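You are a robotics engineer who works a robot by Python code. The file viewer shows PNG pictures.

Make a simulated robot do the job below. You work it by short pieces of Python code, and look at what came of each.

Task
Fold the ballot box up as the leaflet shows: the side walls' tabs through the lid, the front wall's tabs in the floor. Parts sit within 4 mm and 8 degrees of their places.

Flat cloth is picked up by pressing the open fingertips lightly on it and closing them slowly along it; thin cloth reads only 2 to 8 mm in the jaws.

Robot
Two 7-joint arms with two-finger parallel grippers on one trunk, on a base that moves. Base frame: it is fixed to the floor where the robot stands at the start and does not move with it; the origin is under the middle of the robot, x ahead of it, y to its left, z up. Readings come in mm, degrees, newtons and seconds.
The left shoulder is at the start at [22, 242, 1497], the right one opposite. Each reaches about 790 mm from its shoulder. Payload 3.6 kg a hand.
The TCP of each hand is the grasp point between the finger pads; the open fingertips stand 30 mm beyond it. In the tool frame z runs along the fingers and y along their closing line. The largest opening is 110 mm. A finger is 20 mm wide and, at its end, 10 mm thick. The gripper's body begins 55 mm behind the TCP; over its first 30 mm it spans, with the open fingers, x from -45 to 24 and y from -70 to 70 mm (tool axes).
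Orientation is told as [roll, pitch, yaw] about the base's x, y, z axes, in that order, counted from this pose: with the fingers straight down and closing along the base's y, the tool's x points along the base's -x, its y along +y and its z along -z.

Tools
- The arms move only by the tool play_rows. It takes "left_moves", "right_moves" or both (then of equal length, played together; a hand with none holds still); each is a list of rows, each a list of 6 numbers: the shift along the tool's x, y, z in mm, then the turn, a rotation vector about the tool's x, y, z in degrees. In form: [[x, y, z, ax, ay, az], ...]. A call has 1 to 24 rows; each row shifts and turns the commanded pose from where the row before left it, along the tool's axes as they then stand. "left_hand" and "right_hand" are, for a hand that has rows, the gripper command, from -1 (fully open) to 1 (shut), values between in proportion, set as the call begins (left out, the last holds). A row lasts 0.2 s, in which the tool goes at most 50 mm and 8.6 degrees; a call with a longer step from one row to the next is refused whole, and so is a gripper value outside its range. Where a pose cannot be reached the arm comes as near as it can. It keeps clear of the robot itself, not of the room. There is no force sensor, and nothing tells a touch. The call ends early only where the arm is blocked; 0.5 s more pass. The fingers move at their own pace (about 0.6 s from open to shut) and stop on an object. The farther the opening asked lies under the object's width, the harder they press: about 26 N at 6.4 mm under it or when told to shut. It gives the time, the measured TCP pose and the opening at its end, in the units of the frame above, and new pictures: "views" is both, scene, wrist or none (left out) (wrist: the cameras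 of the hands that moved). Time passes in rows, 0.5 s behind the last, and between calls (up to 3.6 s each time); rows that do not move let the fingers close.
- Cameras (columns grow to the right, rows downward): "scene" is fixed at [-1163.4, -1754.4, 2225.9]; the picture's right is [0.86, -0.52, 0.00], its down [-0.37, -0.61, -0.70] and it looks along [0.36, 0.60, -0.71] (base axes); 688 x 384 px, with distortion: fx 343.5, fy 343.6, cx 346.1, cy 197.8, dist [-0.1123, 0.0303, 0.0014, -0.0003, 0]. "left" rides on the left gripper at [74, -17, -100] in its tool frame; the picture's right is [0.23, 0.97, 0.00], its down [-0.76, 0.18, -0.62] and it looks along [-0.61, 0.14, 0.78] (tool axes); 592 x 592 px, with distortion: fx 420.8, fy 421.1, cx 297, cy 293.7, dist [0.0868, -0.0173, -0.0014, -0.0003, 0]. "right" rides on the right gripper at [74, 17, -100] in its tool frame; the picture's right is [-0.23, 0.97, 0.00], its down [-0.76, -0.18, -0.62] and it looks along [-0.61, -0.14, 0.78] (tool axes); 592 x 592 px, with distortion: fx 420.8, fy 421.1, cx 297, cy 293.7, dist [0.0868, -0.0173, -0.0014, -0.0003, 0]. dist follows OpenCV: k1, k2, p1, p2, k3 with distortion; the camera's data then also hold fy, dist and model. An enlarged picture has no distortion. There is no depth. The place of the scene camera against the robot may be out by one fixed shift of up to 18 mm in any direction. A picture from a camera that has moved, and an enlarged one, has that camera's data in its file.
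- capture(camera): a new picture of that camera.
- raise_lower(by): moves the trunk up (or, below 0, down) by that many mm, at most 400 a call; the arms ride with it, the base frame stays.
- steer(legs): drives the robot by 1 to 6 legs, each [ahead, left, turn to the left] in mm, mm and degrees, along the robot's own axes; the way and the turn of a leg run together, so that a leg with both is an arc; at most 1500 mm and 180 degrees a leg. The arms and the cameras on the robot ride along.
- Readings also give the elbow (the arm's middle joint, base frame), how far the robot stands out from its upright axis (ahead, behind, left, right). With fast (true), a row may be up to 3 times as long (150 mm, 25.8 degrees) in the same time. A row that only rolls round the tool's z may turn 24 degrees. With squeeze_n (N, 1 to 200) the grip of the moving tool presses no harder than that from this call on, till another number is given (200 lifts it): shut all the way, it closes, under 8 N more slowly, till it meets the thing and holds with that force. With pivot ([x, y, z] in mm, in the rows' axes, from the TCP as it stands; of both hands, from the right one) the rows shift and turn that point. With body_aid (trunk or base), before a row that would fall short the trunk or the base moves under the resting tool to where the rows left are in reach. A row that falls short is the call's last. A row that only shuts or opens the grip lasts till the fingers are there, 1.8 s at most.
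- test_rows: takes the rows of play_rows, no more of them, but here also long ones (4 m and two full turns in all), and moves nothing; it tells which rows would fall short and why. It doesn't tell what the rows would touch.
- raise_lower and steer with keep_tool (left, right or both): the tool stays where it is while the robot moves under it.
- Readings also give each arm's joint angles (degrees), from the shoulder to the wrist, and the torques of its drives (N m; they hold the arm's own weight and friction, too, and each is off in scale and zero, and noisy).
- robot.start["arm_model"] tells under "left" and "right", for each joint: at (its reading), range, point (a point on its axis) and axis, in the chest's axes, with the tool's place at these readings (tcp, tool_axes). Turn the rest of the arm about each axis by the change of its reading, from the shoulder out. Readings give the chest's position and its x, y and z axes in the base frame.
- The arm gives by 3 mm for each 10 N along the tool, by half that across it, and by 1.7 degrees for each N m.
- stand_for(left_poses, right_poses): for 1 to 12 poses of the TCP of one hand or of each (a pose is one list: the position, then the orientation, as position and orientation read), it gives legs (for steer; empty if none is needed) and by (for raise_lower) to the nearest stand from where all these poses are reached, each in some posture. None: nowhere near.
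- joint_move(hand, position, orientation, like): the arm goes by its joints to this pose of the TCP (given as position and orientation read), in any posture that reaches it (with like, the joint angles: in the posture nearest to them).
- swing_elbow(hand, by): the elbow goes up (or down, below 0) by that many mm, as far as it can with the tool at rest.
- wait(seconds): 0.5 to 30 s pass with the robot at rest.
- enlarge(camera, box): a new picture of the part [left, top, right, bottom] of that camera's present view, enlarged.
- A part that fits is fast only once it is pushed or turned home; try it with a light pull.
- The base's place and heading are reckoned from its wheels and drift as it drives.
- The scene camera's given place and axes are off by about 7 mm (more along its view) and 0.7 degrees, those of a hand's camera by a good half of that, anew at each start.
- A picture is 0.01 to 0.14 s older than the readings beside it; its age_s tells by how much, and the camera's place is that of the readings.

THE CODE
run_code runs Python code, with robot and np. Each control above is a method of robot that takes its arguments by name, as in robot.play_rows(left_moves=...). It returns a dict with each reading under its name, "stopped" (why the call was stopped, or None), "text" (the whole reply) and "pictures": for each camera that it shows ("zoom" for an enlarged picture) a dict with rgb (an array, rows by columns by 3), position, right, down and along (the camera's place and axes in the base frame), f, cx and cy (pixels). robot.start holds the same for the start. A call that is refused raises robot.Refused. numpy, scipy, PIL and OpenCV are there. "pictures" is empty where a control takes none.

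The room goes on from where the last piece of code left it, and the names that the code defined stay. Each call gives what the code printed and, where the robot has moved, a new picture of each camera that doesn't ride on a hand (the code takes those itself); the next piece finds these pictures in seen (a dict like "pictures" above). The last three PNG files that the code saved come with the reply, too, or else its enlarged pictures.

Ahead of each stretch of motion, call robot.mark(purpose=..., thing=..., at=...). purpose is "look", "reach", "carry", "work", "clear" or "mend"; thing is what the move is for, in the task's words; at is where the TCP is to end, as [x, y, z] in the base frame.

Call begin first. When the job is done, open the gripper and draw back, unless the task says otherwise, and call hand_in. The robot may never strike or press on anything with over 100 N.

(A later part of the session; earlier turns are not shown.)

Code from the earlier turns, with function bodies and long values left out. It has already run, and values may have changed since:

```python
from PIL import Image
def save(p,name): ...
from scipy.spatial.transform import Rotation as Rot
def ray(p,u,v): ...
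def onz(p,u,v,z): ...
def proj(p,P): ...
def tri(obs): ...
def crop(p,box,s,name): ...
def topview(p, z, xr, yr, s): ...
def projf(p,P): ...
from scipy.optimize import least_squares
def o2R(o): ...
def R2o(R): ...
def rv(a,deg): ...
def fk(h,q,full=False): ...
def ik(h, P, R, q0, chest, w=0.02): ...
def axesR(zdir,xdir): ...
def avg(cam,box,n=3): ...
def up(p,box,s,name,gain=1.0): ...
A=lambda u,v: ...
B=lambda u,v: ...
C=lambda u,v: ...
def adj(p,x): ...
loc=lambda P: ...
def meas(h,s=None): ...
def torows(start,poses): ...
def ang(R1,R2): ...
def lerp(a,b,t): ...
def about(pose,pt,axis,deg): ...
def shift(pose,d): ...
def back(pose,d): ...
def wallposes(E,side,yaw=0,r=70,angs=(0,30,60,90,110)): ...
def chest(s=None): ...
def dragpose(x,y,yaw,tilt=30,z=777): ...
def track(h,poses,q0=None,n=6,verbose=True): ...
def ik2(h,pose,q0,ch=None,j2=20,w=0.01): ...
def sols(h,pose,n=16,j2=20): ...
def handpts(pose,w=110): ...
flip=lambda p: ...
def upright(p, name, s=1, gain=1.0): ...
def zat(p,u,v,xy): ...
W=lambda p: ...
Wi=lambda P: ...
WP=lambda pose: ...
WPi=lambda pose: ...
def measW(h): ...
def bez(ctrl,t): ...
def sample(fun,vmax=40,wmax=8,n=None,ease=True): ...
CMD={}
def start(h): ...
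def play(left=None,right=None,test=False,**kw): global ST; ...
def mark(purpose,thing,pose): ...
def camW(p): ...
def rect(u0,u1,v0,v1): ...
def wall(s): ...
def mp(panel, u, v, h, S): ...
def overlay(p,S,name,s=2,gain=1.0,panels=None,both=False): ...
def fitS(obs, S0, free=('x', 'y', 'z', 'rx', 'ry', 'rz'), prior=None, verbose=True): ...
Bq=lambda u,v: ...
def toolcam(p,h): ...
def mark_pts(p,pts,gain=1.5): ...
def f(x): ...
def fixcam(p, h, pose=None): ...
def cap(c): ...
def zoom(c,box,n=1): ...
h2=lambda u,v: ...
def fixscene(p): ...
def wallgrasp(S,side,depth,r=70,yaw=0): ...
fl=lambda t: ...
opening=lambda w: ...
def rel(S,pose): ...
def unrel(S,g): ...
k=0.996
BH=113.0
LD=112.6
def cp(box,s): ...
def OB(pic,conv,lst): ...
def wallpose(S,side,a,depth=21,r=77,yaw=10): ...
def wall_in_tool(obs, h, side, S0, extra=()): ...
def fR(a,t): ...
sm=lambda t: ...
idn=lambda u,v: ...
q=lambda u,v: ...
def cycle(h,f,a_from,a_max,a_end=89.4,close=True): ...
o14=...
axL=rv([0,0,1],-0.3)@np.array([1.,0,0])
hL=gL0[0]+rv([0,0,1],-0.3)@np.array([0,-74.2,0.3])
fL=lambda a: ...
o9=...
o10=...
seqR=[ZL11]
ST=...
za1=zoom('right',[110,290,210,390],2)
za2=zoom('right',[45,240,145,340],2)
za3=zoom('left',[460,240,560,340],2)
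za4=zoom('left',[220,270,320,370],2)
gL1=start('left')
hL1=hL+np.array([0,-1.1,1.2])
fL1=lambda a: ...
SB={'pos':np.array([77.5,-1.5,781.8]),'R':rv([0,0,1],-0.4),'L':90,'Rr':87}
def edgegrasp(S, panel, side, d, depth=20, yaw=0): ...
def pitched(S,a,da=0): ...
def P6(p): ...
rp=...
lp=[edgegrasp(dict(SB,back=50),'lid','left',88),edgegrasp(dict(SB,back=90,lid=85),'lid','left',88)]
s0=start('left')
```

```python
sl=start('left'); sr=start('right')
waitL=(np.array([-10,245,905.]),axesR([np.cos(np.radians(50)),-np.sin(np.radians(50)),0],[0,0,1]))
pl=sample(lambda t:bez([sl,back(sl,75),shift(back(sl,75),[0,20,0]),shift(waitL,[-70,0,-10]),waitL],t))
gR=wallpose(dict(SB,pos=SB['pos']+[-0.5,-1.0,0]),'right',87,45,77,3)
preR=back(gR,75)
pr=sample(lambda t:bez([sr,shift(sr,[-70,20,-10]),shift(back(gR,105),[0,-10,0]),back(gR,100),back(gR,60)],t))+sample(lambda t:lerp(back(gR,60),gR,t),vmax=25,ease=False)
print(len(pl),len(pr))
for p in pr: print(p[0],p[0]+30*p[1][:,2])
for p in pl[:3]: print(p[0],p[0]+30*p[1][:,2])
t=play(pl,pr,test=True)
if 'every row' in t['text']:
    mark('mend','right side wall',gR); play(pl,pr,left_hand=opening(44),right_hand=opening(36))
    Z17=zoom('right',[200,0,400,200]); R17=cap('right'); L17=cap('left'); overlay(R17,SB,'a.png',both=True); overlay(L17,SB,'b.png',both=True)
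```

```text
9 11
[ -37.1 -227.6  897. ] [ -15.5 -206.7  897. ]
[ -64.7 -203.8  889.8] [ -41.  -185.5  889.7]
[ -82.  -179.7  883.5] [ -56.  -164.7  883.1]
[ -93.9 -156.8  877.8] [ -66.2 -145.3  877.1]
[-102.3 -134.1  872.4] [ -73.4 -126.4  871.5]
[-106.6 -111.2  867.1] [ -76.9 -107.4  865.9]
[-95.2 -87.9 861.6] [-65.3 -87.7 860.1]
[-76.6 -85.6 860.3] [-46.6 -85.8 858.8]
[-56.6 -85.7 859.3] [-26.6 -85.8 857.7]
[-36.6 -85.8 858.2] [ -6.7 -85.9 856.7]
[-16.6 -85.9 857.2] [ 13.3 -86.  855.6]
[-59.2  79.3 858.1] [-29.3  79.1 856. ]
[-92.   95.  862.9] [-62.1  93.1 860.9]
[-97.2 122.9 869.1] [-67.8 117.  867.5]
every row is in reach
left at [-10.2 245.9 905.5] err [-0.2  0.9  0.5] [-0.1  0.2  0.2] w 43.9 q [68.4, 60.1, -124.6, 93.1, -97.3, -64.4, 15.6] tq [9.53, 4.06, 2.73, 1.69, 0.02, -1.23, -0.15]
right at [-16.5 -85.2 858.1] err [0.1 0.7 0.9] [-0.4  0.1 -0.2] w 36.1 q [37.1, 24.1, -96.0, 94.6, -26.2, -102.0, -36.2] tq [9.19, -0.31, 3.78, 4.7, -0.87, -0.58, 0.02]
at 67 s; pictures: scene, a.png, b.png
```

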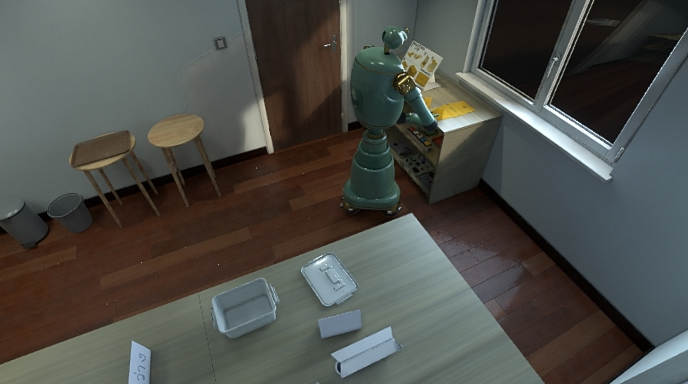

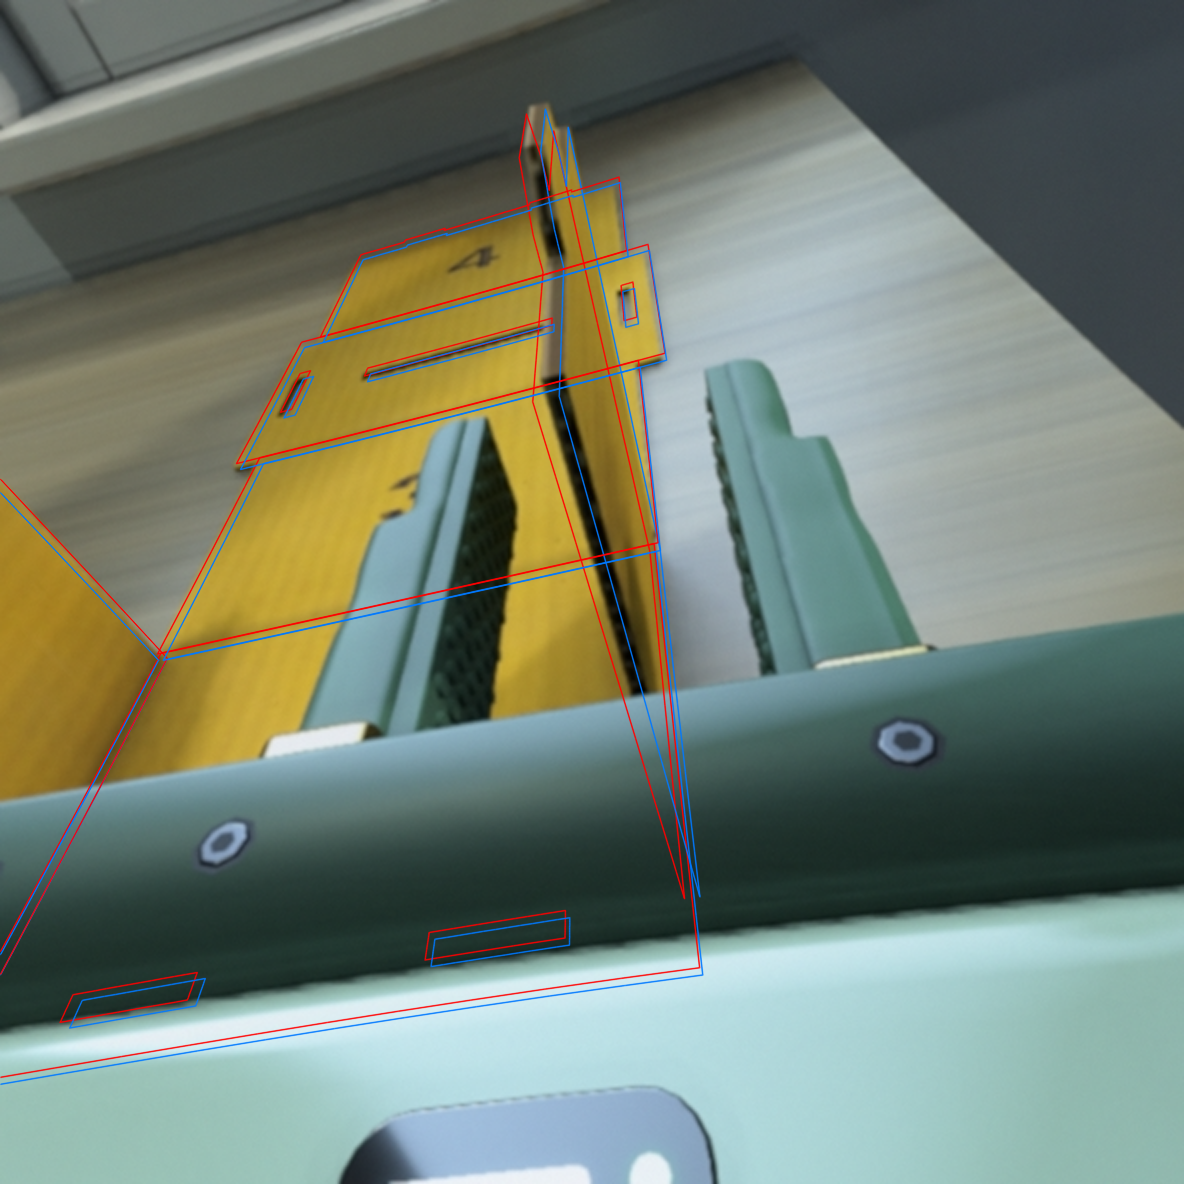

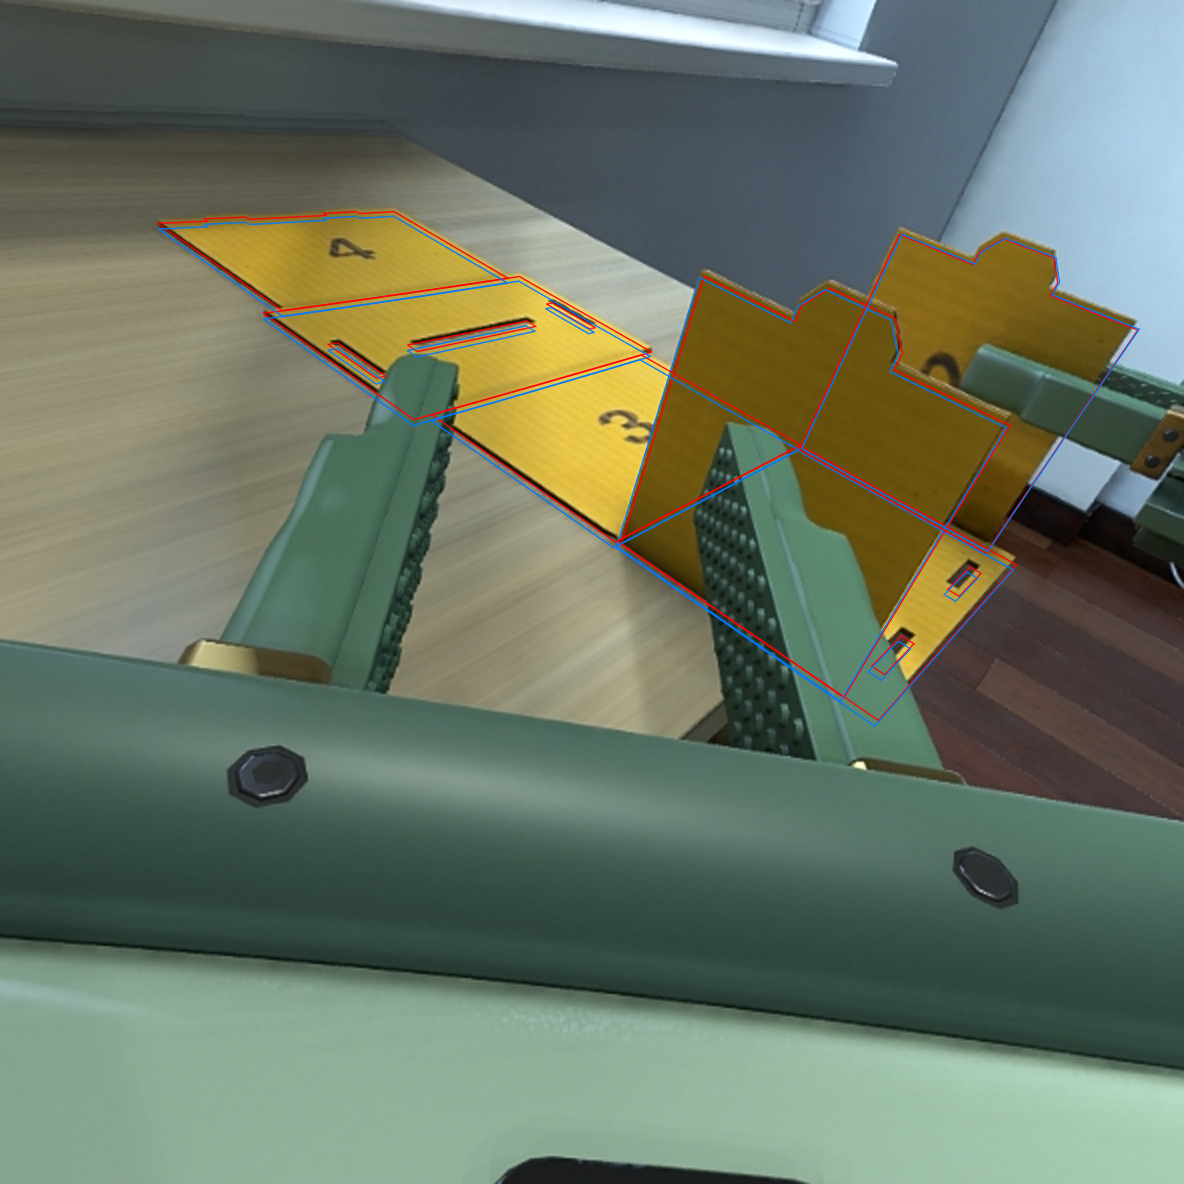

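```python
ZL17=zoom('left',[290,90,590,390],2); save(ZL17,'tmp.png'); up(ZL17,(0,0,592,592),2,'a.png',1.3)
ZL18=zoom('left',[60,60,360,300],2); up(ZL18,(0,0,592,592),2,'b.png',1.2)
ZR18=zoom('right',[60,30,370,350],2); up(ZR18,(0,0,592,592),2,'c.png',1.1)
```

```text
at 67 s; pictures: a.png, b.png, c.png
```

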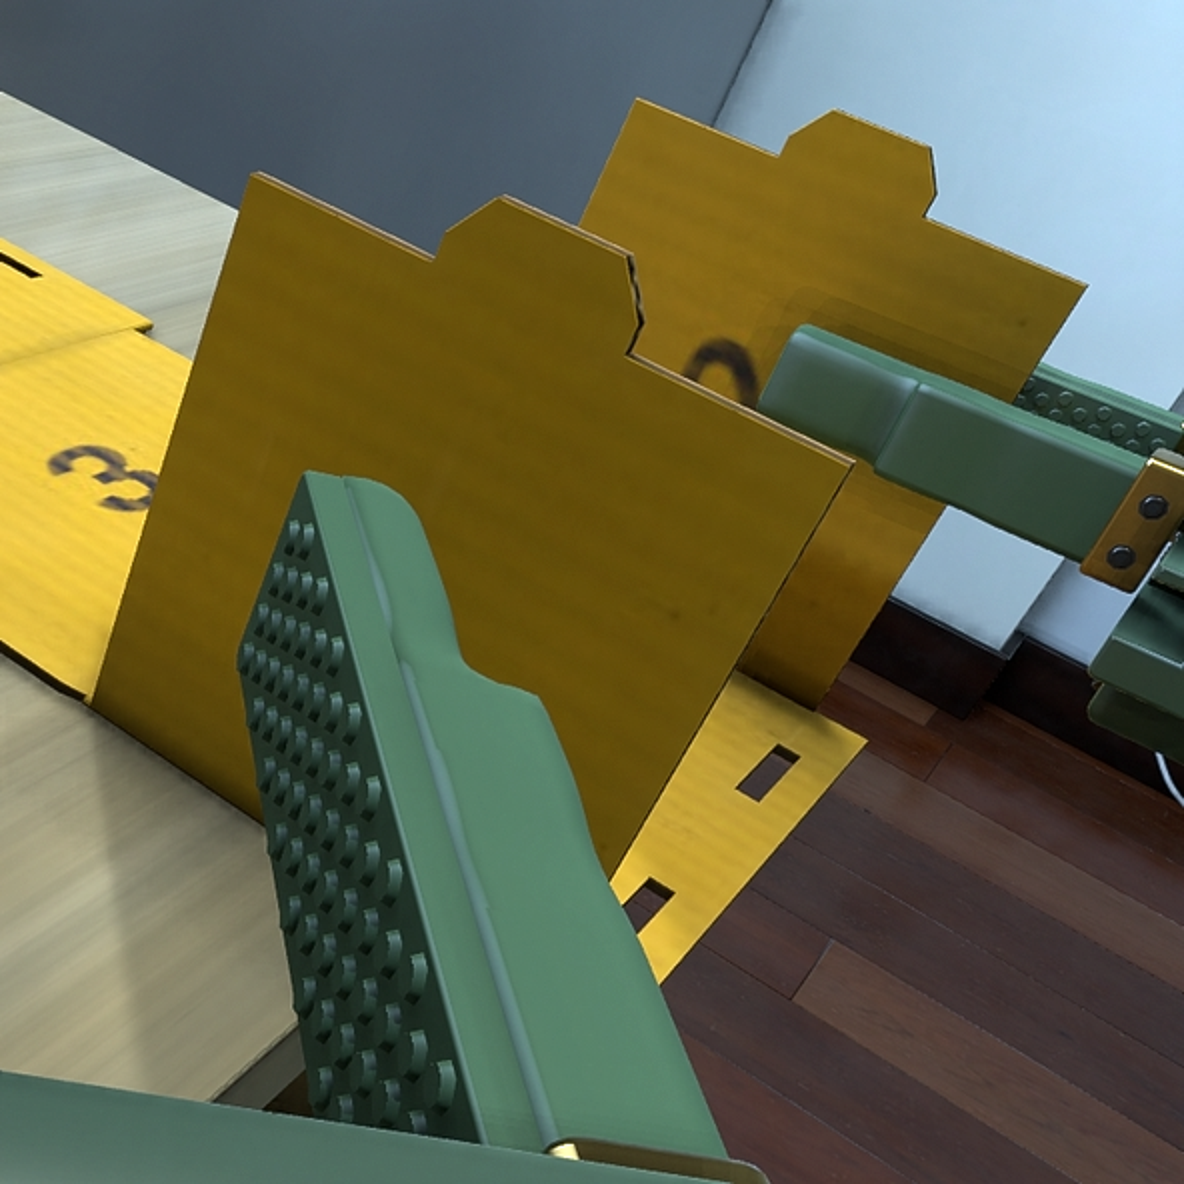

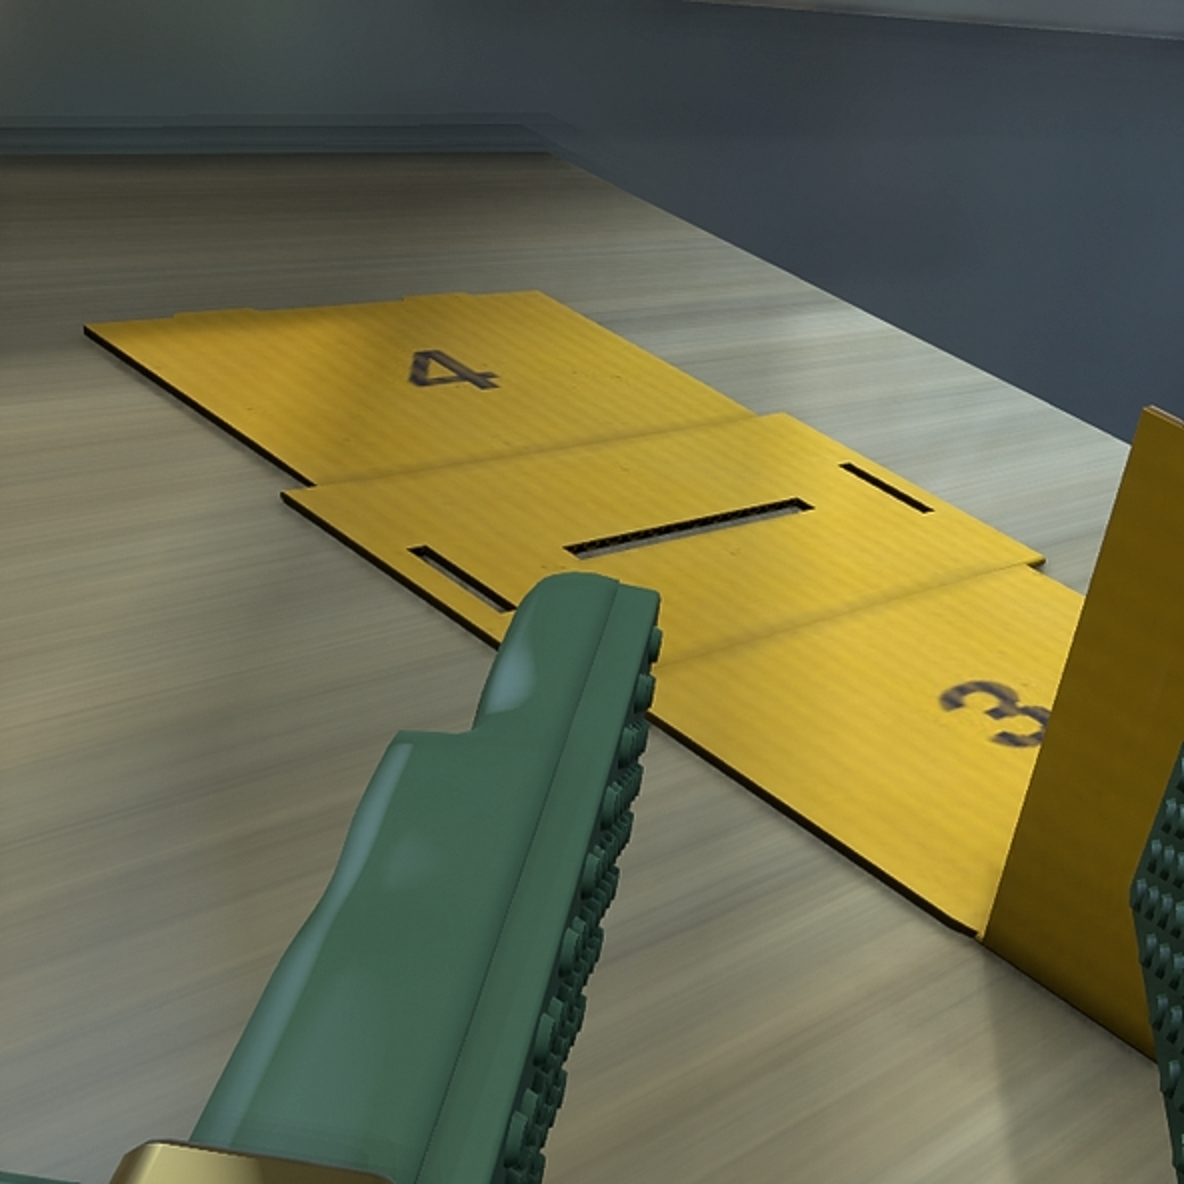

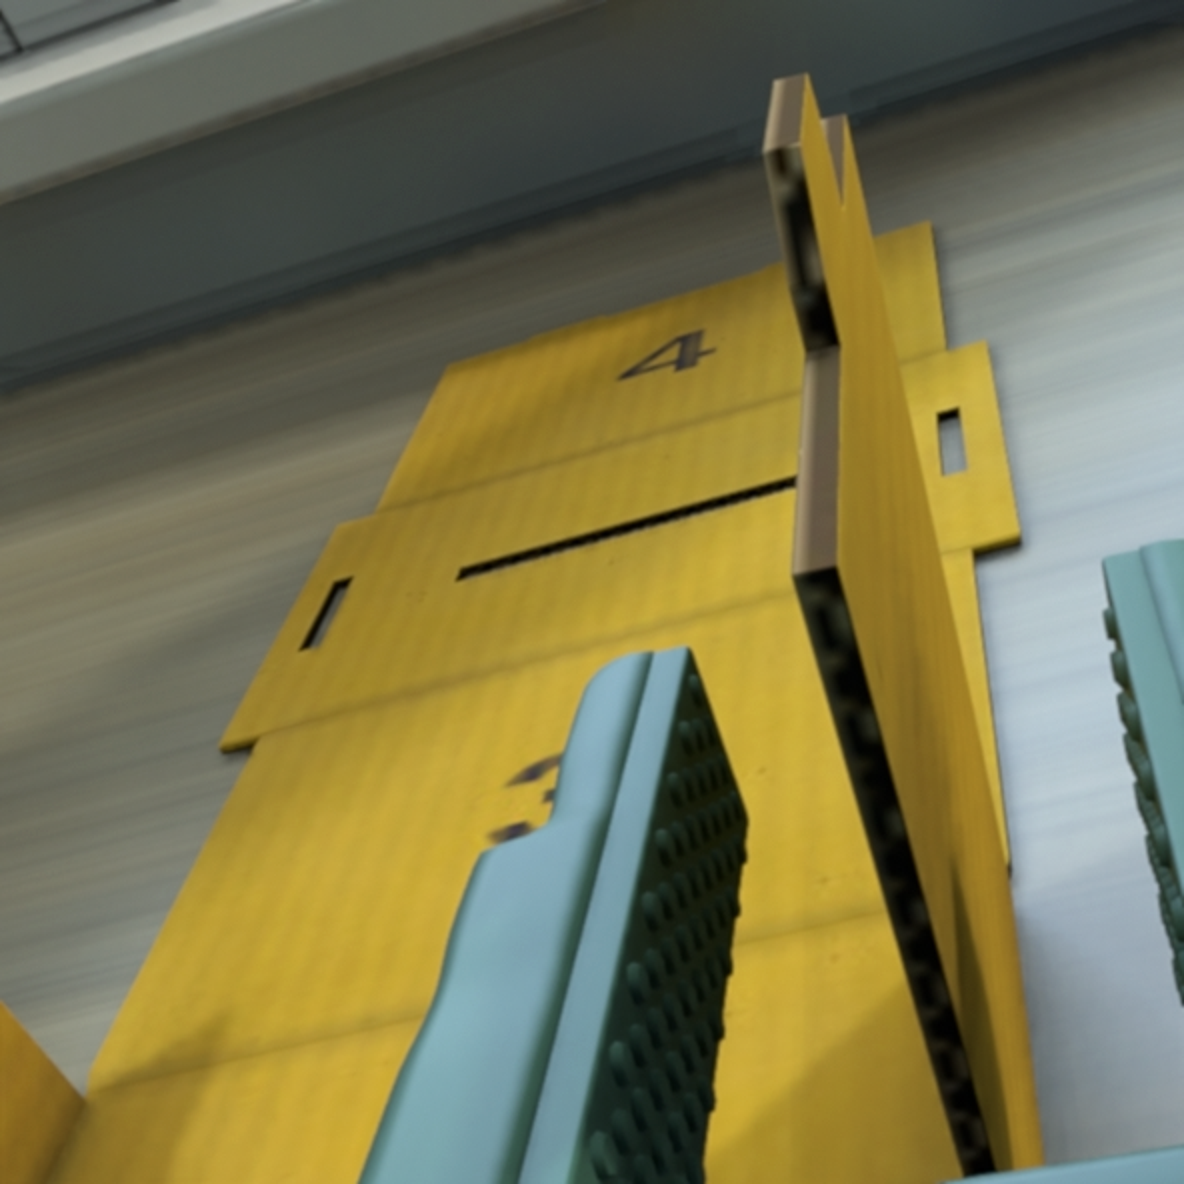

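```python
def raw(obs): return [(o[0],o[1],round(o[2]/k,1),round(o[3]/k,1),o[4],o[5],o[6]) for o in obs]
oA=OB(ZL17,h2,[('L',-1.3,191.8,-3,249,175),('L',-1.3,191.8,0,258,171),('L',-37.4,191.8,-3,433,262),('L',-43.8,204.8,-3,497,198),('L',-66,204.8,-3,626,258),('L',-72.4,191.8,-3,625,356),('L',-108.5,191.8,-3,851,465),
 ('R',-1.3,-191.8,0,635,100),('R',-37.4,-191.8,0,779,157),('R',-43.8,-204.8,0,833,111),('R',-66,-204.8,0,927,148),('R',-72.4,-191.8,0,923,218),('R',-108.5,-191.8,0,1087,287),
 ('floor',-122.5,-80.5,0,868,740),('floor',-108,-55,0,777,743),('floor',-113.5,-55,0,800,757),('floor',-108,-26,0,735,788),('floor',-113.5,-26,0,759,802),('floor',-108,26,0,650,877),('floor',-113.5,26,0,676,893),('lid',113.5,-92.3,0,153,324)])
oA+=OB(ZL18,h2,[('front',338.5,81.7,0,83,325),('front',338.5,-81.7,0,539,291),('lid',226.5,92.3,0,280,492),('lid',226.5,-92.3,0,784,412),('lid',113.5,-92.3,0,1046,559),('lid',188,83,0,407,548),('lid',188,77.5,0,426,545),('lid',151.5,77.5,0,516,607),('lid',188,-77.5,0,837,464),('lid',188,-83,0,850,462),('lid',151.5,-83,0,935,510),('lid',174,45,0,562,548),('lid',174,-45,0,799,497),('lid',166.5,-45,0,815,507),('lid',166.5,45,0,579,560),('L',-1.3,191.8,-3,1143,408)])
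oB=OB(ZR18,h2,[('R',-43.8,-204.8,0,774,81),('R',-43.8,-204.8,-3,808,73),('R',-66,-204.8,0,764,152),('R',-66,-204.8,-3,801,144),('R',-72.4,-191.8,0,805,353),('R',-72.4,-191.8,-3,840,345),('R',-108.5,-191.8,0,793,575),('R',-108.5,-191.8,-3,837,567),('R',-1.3,-191.8,-3,846,114),
 ('front',338.5,81.7,0,446,367),('front',338.5,-81.7,0,930,221),('lid',226.5,92.3,0,337,525),('lid',226.5,-92.3,0,987,341),('lid',113.5,92.3,0,219,744),('lid',113.5,-92.3,0,1021,536),('lid',188,83,0,334,581),('lid',188,77.5,0,353,576),('lid',151.5,83,0,299,651),('lid',151.5,77.5,0,319,647),('lid',188,-77.5,0,937,412),('lid',188,-83,0,960,406),('lid',151.5,-77.5,0,943,476),('lid',151.5,-83,0,967,471),('lid',174,45,0,460,568),('L',-1.3,80.3,0,86,1102)])
views=[(raw(oA),'now'),(raw(oB),'now'),(raw(o14),'a'),(raw(o10),'b'),(raw(o9),'c')]
UK=sorted({o[2] for v,_ in views for o in v}); VK=sorted({abs(o[3]) for v,_ in views for o in v})
def bundle(hzfix=None):
  def unpack(x):
    du=dict(zip(UK,x[:len(UK)])); dv=dict(zip(VK,x[len(UK):len(UK)+len(VK)])); r=x[len(UK)+len(VK):]
    return du,dv,r[:3],r[3:8],r[8:].reshape(-1,6)
  def f(x):
    du,dv,(hz,th,_),an,ps=unpack(x); res=[]
    hz=-0.7+hz if hzfix is None else hzfix; hw=80.3*k+dv[80.3]
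    for (v,tag),p6 in zip(views,ps):
        Rr=Rot.from_rotvec(np.radians(p6[3:])).as_matrix()@SB['R']; pos=SB['pos']+p6[:3]
        aL={'now':90+an[0],'b':88.5+an[3],'c':90+an[4]}.get(tag,90); aR={'now':87+an[1],'a':90+an[2]}.get(tag,87)
        for pic,pn,u,v_,h,px,py in v:
            p=np.array([u*k+du[u],np.sign(v_)*(abs(v_)*k+dv[abs(v_)]),(-3+th) if h else 0])
            if pn=='L': c=np.array([0,hw,hz]); p=c+rv([1,0,0],aL)@(p-c)
            if pn=='R': c=np.array([0,-hw,hz]); p=c+rv([-1,0,0],aR)@(p-c)
            res+=list((projf(pic,pos+Rr@p)[0]-[px,py])/0.7)
    return np.r_[res,np.array(list(du.values()))/.8,np.array(list(dv.values()))/.8,x[len(UK)+len(VK):][:3]/2,an/5,(ps[:,:3]/4).ravel(),(ps[:,3:]/.4).ravel()]
  s=least_squares(f,np.zeros(len(UK)+len(VK)+8+6*len(views)),loss='soft_l1'); du,dv,m,an,ps=unpack(s.x)
  print('cost',round(s.cost,1),'hz',round(-0.7+m[0],2),'t',round(3-m[1],2),'angles L now, R now, R a, L b, L c',np.round(an+[90,87,90,88.5,90],2).tolist())
  print({a:round(a*k+b,2) for a,b in du.items()}); print({a:round(a*k+b,2) for a,b in dv.items()}); print(np.round(ps,2).tolist())
  return du,dv,m,an,ps
du,dv,m_,an,ps=bundle()
```

```text
cost 69.9 hz -0.84 t 2.74 angles L now, R now, R a, L b, L c [89.73, 86.93, 89.97, 89.25, 90.11]
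{-122.5: np.float64(-122.08), -113.5: np.float64(-113.11), -108.5: np.float64(-108.09), -108.0: np.float64(-107.19), -72.4: np.float64(-71.89), -66.0: np.float64(-65.79), -43.8: np.float64(-43.61), -37.4: np.float64(-37.6), -1.3: np.float64(-1.25), 113.5: np.float64(113.14), 151.5: np.float64(150.96), 166.5: np.float64(166.3), 174.0: np.float64(173.35), 188.0: np.float64(187.33), 226.5: np.float64(225.0), 338.5: np.float64(336.89)}
{26.0: np.float64(25.43), 45.0: np.float64(45.28), 55.0: np.float64(54.65), 77.5: np.float64(77.66), 80.3: np.float64(79.95), 80.5: np.float64(80.32), 81.7: np.float64(82.1), 83.0: np.float64(83.39), 92.3: np.float64(92.5), 191.8: np.float64(190.86), 204.8: np.float64(203.67)}
[[1.74, -3.54, 0.92, -0.05, 0.05, 0.32], [0.89, 0.96, -0.64, 0.18, 0.66, 0.55], [-1.56, -0.72, 0.77, 0.05, 0.4, 0.13], [-0.02, -0.18, 1.7, -0.79, 0.12, -0.01], [-0.1, 0.84, 1.04, -0.19, 0.21, 0.13]]
at 67 s; pictures: none, as the robot has not moved
```

```python
k=1.0; TH_=2.75; HZ=-0.85; HW=79.95; BH=113.0; LD=112.2
def wall(s): return [(-108.1,s*HW),(-108.1,s*190.9),(-72.0,s*190.9),(-72.0,s*196.1),(-65.8,s*203.7),(-43.6,s*203.7),(-37.5,s*196.1),(-37.5,s*190.9),(-1.25,s*190.9),(-1.25,s*HW)]
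U2=BH+LD
PAN={'floor':[rect(-122.1,0,-80.2,80.2),rect(-113.1,-107.3,25.5,54.6),rect(-113.1,-107.3,-54.6,-25.5)],'L':[wall(1)],'R':[wall(-1)],
 'back':[rect(0,BH,-82,82)],'lid':[rect(BH,U2,-92.4,92.4),rect(151,187.3,77.65,83.35),rect(151,187.3,-83.35,-77.65),rect(166.2,173.3,-45.2,45.2)],
 'front':[[(U2,-82),(336.9,-82),(336.9,-53),(340.1,-53),(340.1,-27),(336.9,-27),(336.9,27),(340.1,27),(340.1,53),(336.9,53),(336.9,82),(U2,82)]]}
UM={-122.5:-122.1,-113.5:-113.1,-108.5:-108.1,-108.0:-107.3,-72.4:-72.0,-66.0:-65.8,-43.8:-43.6,-37.4:-37.5,-1.3:-1.25,113.5:113.0,151.5:151.0,166.5:166.2,174.0:173.3,188.0:187.3,226.5:225.2,338.5:336.9}
VM={26.0:25.5,45.0:45.2,55.0:54.6,77.5:77.65,80.3:79.95,80.5:80.2,81.7:82.,83.0:83.35,92.3:92.4,191.8:190.9,204.8:203.7}
def OB(pic,conv,lst): return [(pic,pn,UM.get(u,u),np.sign(v)*VM.get(abs(v),abs(v)),-TH_ if h==-3 else h,*conv(x,y)) for pn,u,v,h,x,y in lst]
def renew(rawobs): return [OB(o[0],idn,[o[1:]])[0] for o in rawobs]
_mp=mp
def mp(panel,u,v,h,S): return _mp(panel,u,v,h,dict(S,hz=HZ))
oBn=renew(views[1][0])
Sr=fitS(oBn,dict(SB,L=89.8),free=('x','y','z','rx','ry','rz','Rr'),prior={'rx':.3})
P,R=measW('right')
hinge_t=[R.T@(mp('floor',u,-HW,HZ,Sr)-P) for u in (-108,0)]; print(hinge_t, R.T@(mp('R',-85,-HW-77,-TH_/2,Sr)-P))
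gR1=start('right'); P,R=gR1
hc=[P+R@x for x in hinge_t]; print(hc)
```

```text
pos [ 78.4  -0.5 781.1] rot [0.15, 0.65, 0.15] {'L': 89.8, 'Rr': np.float64(86.88)} res [ 0.3  0.1 -0.3  0.1  0.1  0.  -0.1 -0.2  0.2  0.1  0.2  0.1 -0.2  0.2
  0.1 -0.2 -0.4 -0.5  0.8 -0.3  0.3  0.3  0.2 -0.  -0.3 -0.1 -0.6  0.8
 -0.2 -0.3  0.  -0.   0.3 -0.2 -0.4  0.2 -0.1 -0.3 -0.1  0.3 -0.2  0.2
 -0.   0.   0.1 -0.4 -0.   0.2  0.4  0.   0.5]
[array([-77.5,  -0.9,  -8.8]), array([-73.1,  -2.2,  99.1])] [ 0.4  0.3 11. ]
[array([-29.4, -80.9, 780.4]), array([ 78.6, -80.3, 779.3])]
at 67 s; pictures: none, as the robot has not moved
```

```python
axR=rv([0,0,1],-0.4)@np.array([1.,0,0]); hR1=np.array([-5,-80.9,780.3])
fR1=lambda a:about(gR1,hR1,-axR,a-87.3)
mark('mend','right side wall',fR1(90))
if cycle('right',fR1,87.3,141.2,90.0):
    Z19=zoom('right',[200,20,400,220])
    play(None,[fR1(90)],right_hand=opening(20))
    Z20=zoom('right',[200,20,400,220]); ZL20=zoom('left',[290,90,590,390],2)
    Image.fromarray(np.hstack([Z19['rgb'],Z20['rgb']])).save('a.png')
    Image.fromarray(np.hstack([ZL17['rgb'],ZL20['rgb']])).save('b.png')
```

```text
right at [-16.7 -84.7 858.5] err [-0.   1.1  1.3] [-0.3 -0.  -0.3] w 2.3 q [37.1, 24.1, -96.1, 94.6, -26.4, -102.0, -36.1] tq [8.55, 0.21, 3.78, 3.95, -0.58, -0.46, 0.02]
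every row is in reach
right at [-16.9 -80.8 859.7] err [-0.3  1.4  2.4] [-1.  -0.5 -0.3] w 2.4 q [37.2, 23.3, -96.2, 93.6, -26.5, -102.3, -39.1] tq [5.62, 0.65, 2.53, 2.57, 1.05, 1.0, 0.07]
right at [-16.4 -82.4 855.8] err [ 0.2 -0.1 -1.5] [-0.4 -0.2 -0.1] w 20.4 q [37.0, 23.2, -96.1, 93.3, -26.5, -102.0, -38.5] tq [8.47, -1.31, 4.01, 4.55, -0.93, -0.64, 0.05]
at 72 s; pictures: scene, a.png, b.png
```

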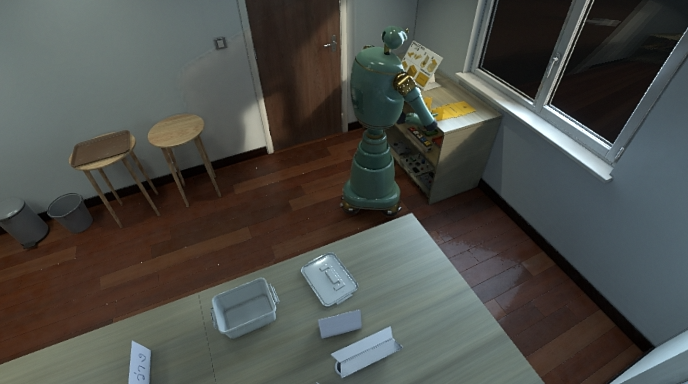

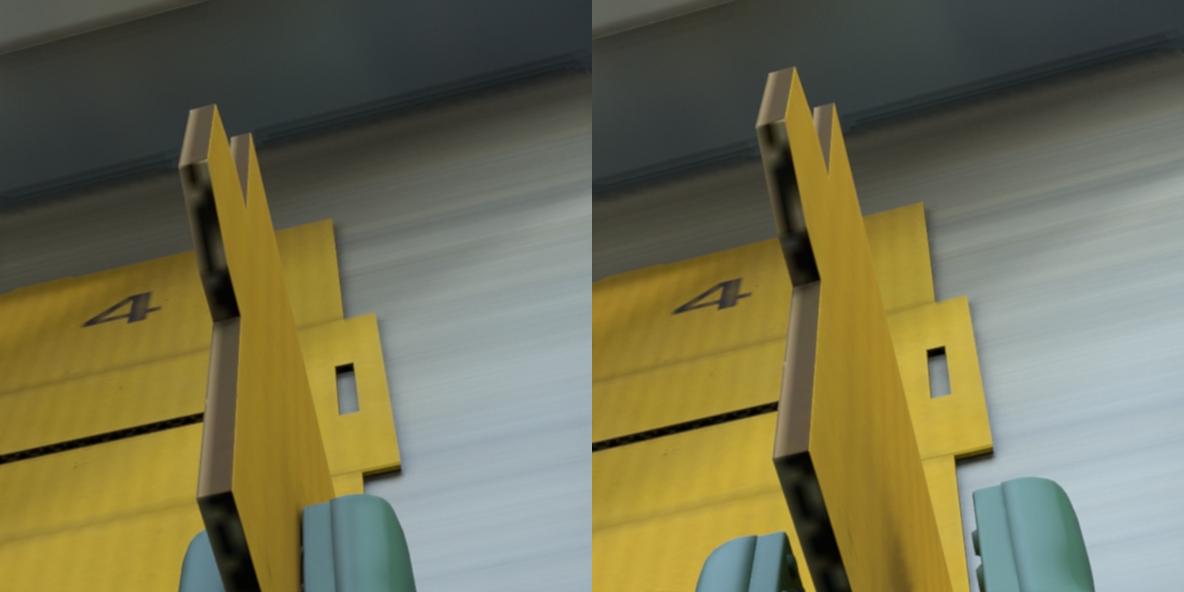

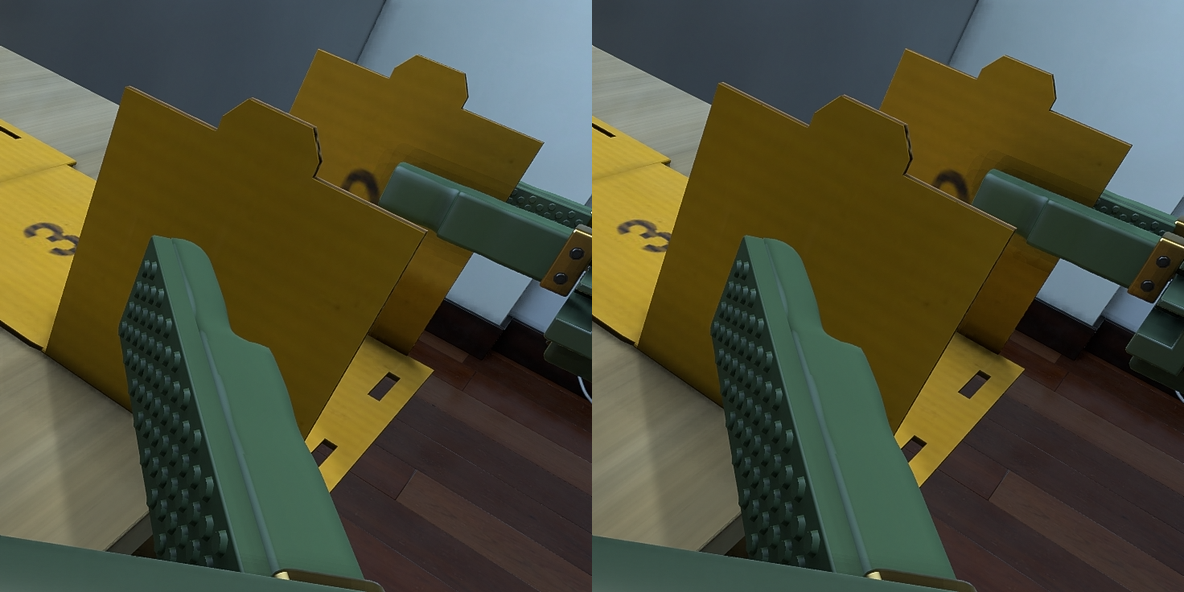

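```python
ZR21=zoom('right',[60,20,370,340],2); up(ZR21,(0,0,592,592),2,'c.png',1.1); up(ZL20,(0,0,592,592),2,'a.png',1.3)
ZL21=zoom('left',[60,60,360,300],2); up(ZL21,(0,0,592,592),2,'b.png',1.2)
```

```text
at 72 s; pictures: c.png, a.png, b.png
```

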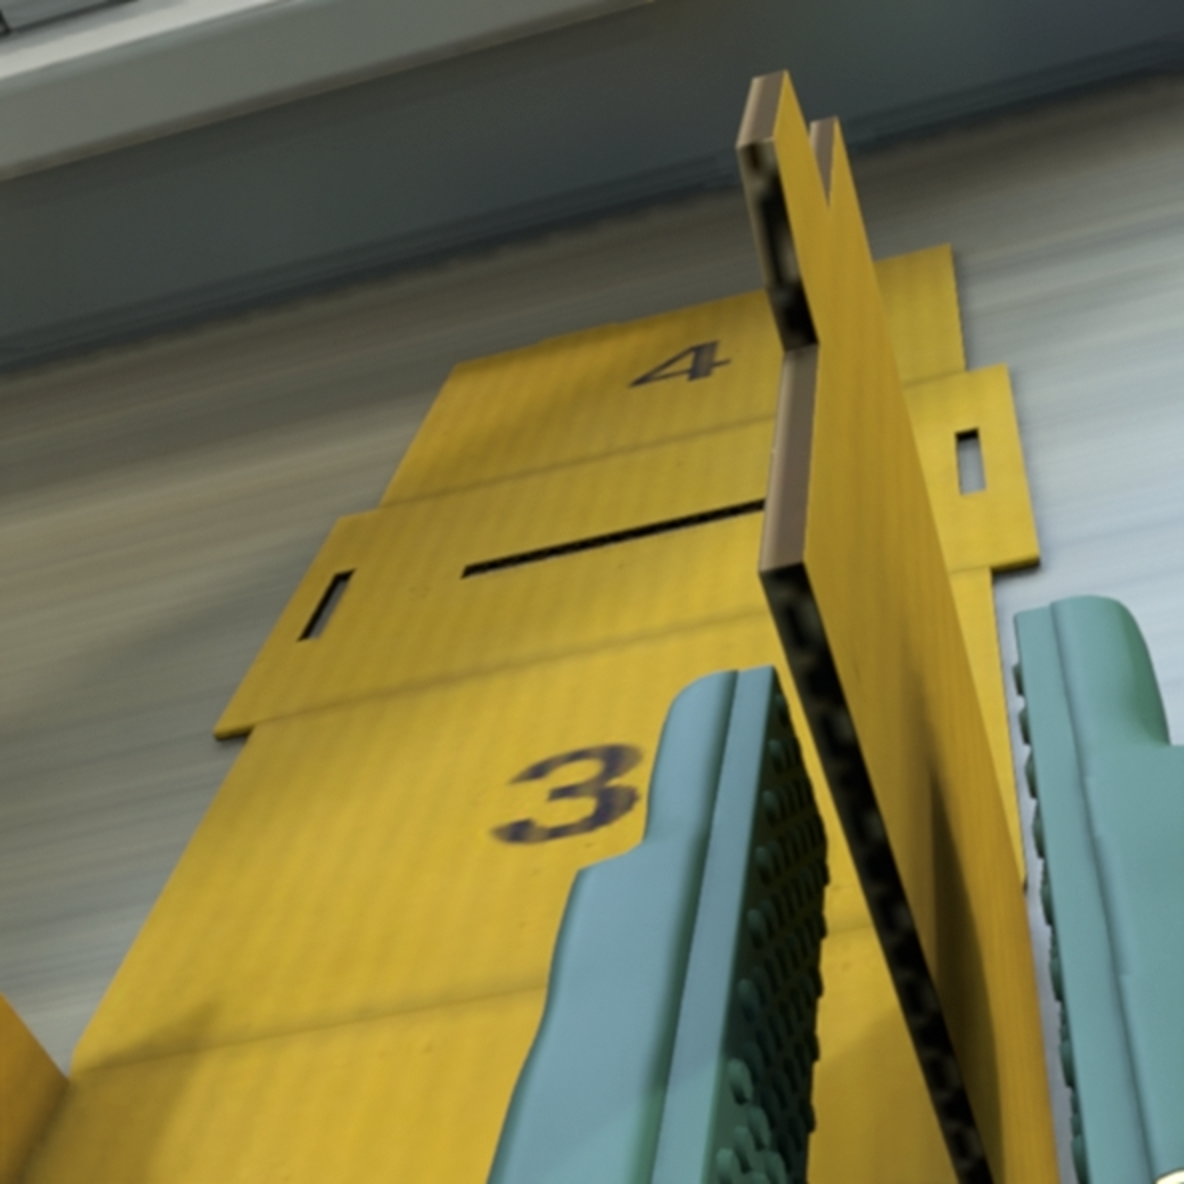

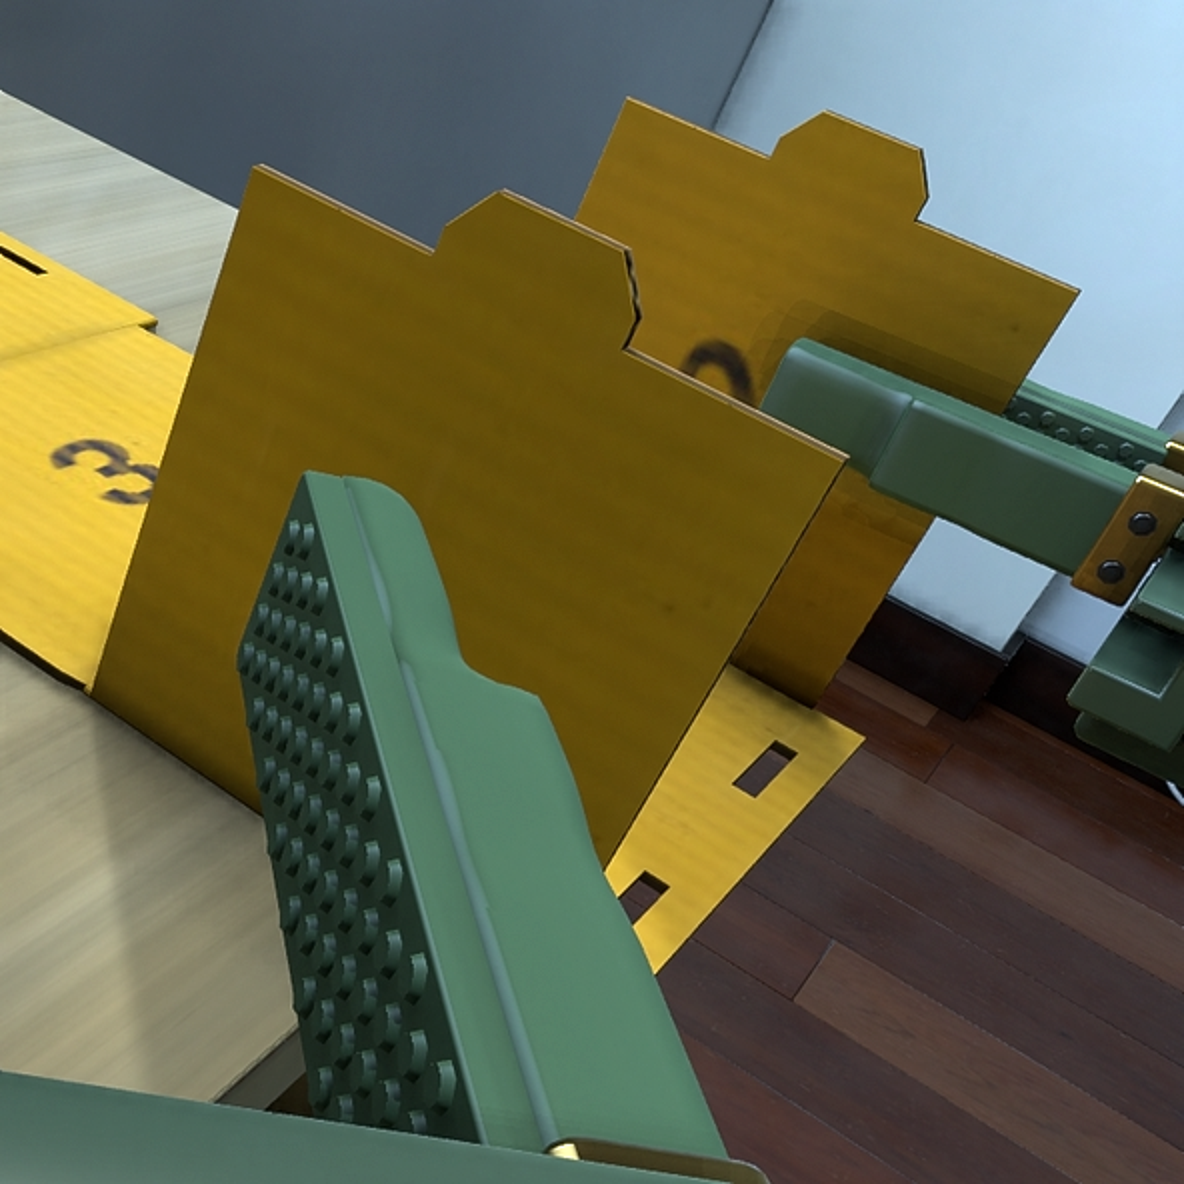

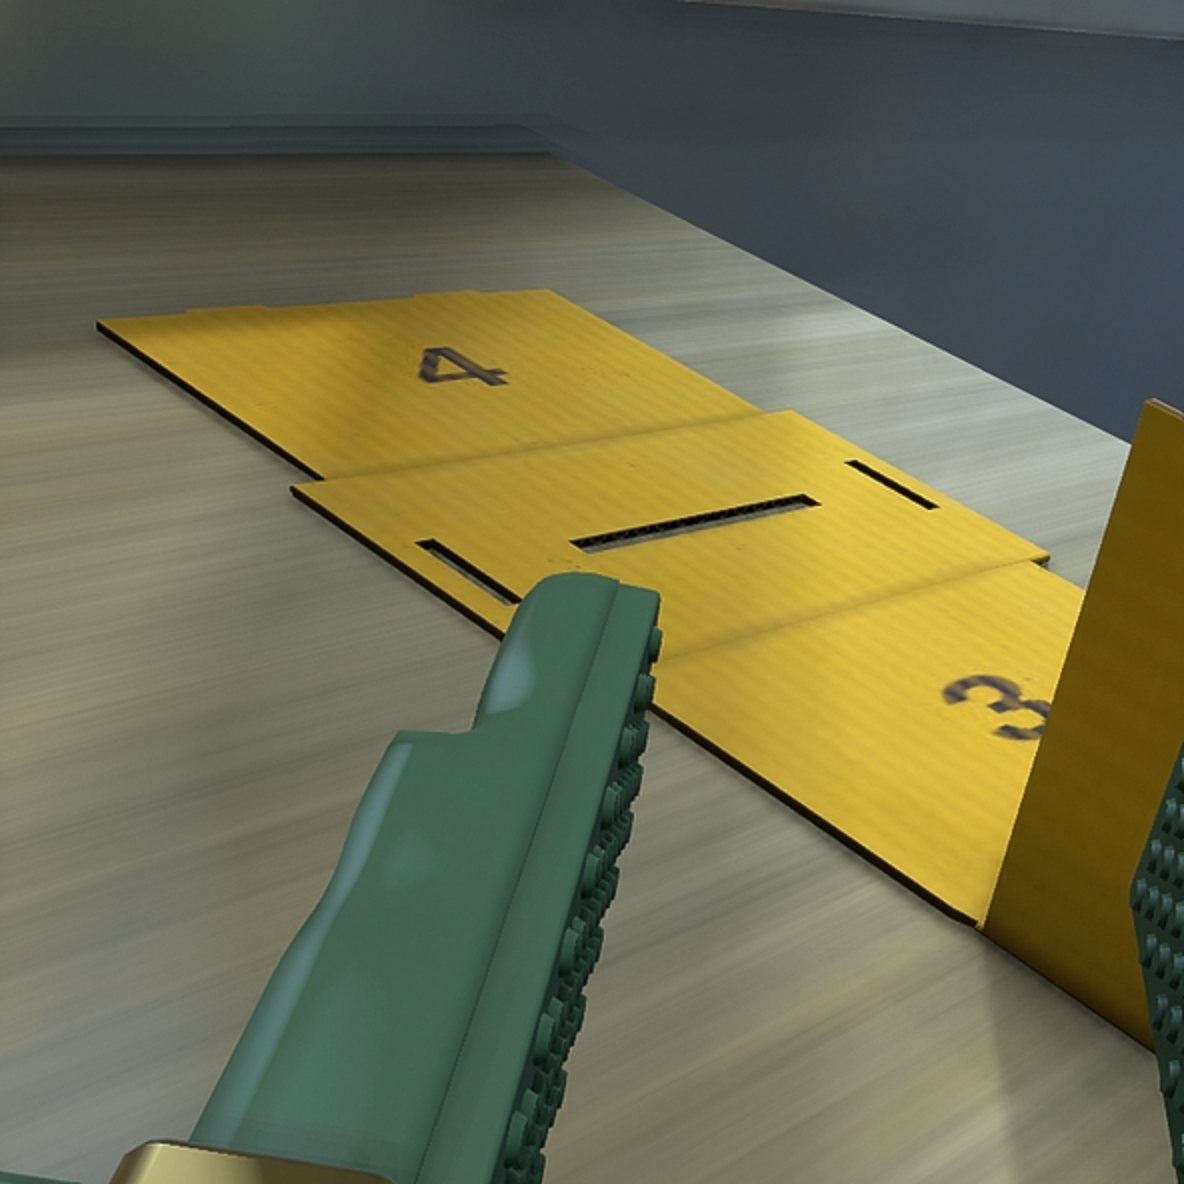

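```python
oA2=OB(ZL20,h2,[('L',-1.3,191.8,-3,252,168),('L',-1.3,191.8,0,261,164),('L',-37.4,191.8,-3,433,255),('L',-43.8,204.8,-3,497,192),('L',-66,204.8,-3,623,252),('L',-72.4,191.8,-3,622,349),('L',-108.5,191.8,-3,846,458),
 ('R',-1.3,-191.8,0,626,99),('R',-37.4,-191.8,0,770,157),('R',-43.8,-204.8,0,824,111),('R',-66,-204.8,0,919,150),('R',-72.4,-191.8,0,915,220),('R',-108.5,-191.8,0,1079,292),
 ('floor',-122.5,-80.5,0,866,737),('floor',-108,-55,0,775,739),('floor',-113.5,-55,0,798,753),('floor',-108,-26,0,732,784),('floor',-113.5,-26,0,756,798),('floor',-108,26,0,645,871),('floor',-113.5,26,0,670,887),('lid',113.5,-92.3,0,158,321)])
oA2+=OB(ZL21,h2,[('front',338.5,81.7,0,96,320),('front',338.5,-81.7,0,548,289),('lid',226.5,92.3,0,289,486),('lid',226.5,-92.3,0,791,409),('lid',113.5,-92.3,0,1051,555),('lid',188,83,0,414,542),('lid',188,77.5,0,433,539),('lid',151.5,77.5,0,522,600),('lid',188,-77.5,0,843,461),('lid',188,-83,0,856,459),('lid',151.5,-83,0,940,507),('lid',174,45,0,568,542),('lid',174,-45,0,806,493),('lid',166.5,-45,0,821,503),('lid',166.5,45,0,585,554),('L',-1.3,191.8,-3,1146,400)])
oB2=OB(ZR21,h2,[('R',-43.8,-204.8,0,752,78),('R',-43.8,-204.8,-3,786,70),('R',-66,-204.8,0,737,147),('R',-66,-204.8,-3,775,139),('R',-72.4,-191.8,0,783,351),('R',-72.4,-191.8,-3,819,343),('R',-108.5,-191.8,0,758,572),('R',-108.5,-191.8,-3,804,563),('R',-1.3,-191.8,-3,837,116),('R',-1.3,-191.8,0,810,123),
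 ('front',338.5,81.7,0,455,365),('front',338.5,-81.7,0,949,243),('lid',226.5,92.3,0,340,518),('lid',226.5,-92.3,0,1006,364),('lid',113.5,92.3,0,213,731),('lid',113.5,-92.3,0,1039,555),('lid',188,83,0,336,573),('lid',188,77.5,0,355,569),('lid',151.5,83,0,298,641),('lid',151.5,77.5,0,318,637),('lid',188,-77.5,0,955,432),('lid',188,-83,0,978,427),('lid',151.5,-77.5,0,961,495),('lid',151.5,-83,0,985,490),('lid',174,45,0,464,566),('L',-1.3,80.3,0,70,1081)])
F6=('x','y','z','rx','ry','rz')
for o in (renew(views[0][0]),oA2): Sa=fitS(o,dict(SB,L=89.8,Rr=89),free=F6+('L','Rr'),prior={'rx':.3},verbose=False); print(Sa['pos'],np.round(np.degrees(Rot.from_matrix(Sa['R']).as_rotvec()),2).tolist(),Sa['L'],Sa['Rr'])
Sr=fitS(oB2,dict(SB,L=89.8,Rr=90),free=F6+('Rr',),prior={'rx':.3})
print(ST['chest position'])
mark('reach','back wall',start('right'))
ST=robot.raise_lower(by=-150,keep_tool='both'); print(ST['text']); print(measW('left')[0],measW('right')[0])
```

```text
[ 79.2  -5.  782.7] [-0.04, 0.05, -0.08] 89.71752601430586 87.05393476717607
[ 81.   -7.1 782.6] [-0.08, -0.06, -0.52] 90.432371828417 90.3538429843783
pos [ 79.7  -4.2 782. ] rot [0.1, 0.43, -0.43] {'L': 89.8, 'Rr': np.float64(91.12)} res [ 0.7  0.6  0.1  0.3  0.1  0.2 -0.4 -0.4  0.2  0.4  0.1  0.1 -0.3 -0.4
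 -0.4 -0.9 -0.1  0.3  0.5  0.2  0.1 -0.4  0.5 -0.2 -0.3 -0.3 -0.  -0.6
 -0.6  0.8  0.1  0.2 -0.4 -0.1  0.1 -0.3 -0.6  0.2 -0.1  0.   0.  -0.1
  0.1 -0.2  0.  -0.2  0.3 -0.3  0.1 -0.1  0.4  1.4  0.3]
[111.0, -99.0, 1245.9]
t: 75.0
left_position: [543.9, 99.3, 905.4]
left_orientation: [93.4, 89.8, -143.1]
left_grip_width: 43.9
left_joint angles: [92.8, 87.4, -120.9, 126.9, -112.2, -37.1, 12.2]
left_joint torques: [5.84, 1.2, 3.33, 2.14, 0.09, -1.32, -0.11]
left_elbow: [282.7, 437.1, 1071.4]
right_position: [500.2, -225.9, 856.3]
right_orientation: [0.9, 87.2, 173.5]
right_grip_width: 20.4
right_joint angles: [44.8, 29.0, -89.0, 128.9, -17.0, -117.1, -59.4]
right_joint torques: [7.14, -0.77, 3.59, 4.98, -1.01, -0.35, 0.04]
right_elbow: [282.4, -487.1, 847.1]
trunk travel left (down, up): [-210.0, 553.0]
robot x, y, heading: [75.8, -94.9, -6.5]
stands out: [486.0, 315.0, 619.0, 425.0]
chest position: [163.1, -104.8, 1096.8]
chest axes: [[0.9639, -0.1153, -0.2402], [0.1187, 0.9929, -0.0001], [0.2385, -0.0284, 0.9707]]
[-10.3 245.8 905.4] [-15.7 -82.3 856.3]
at 75 s; pictures: scene
```

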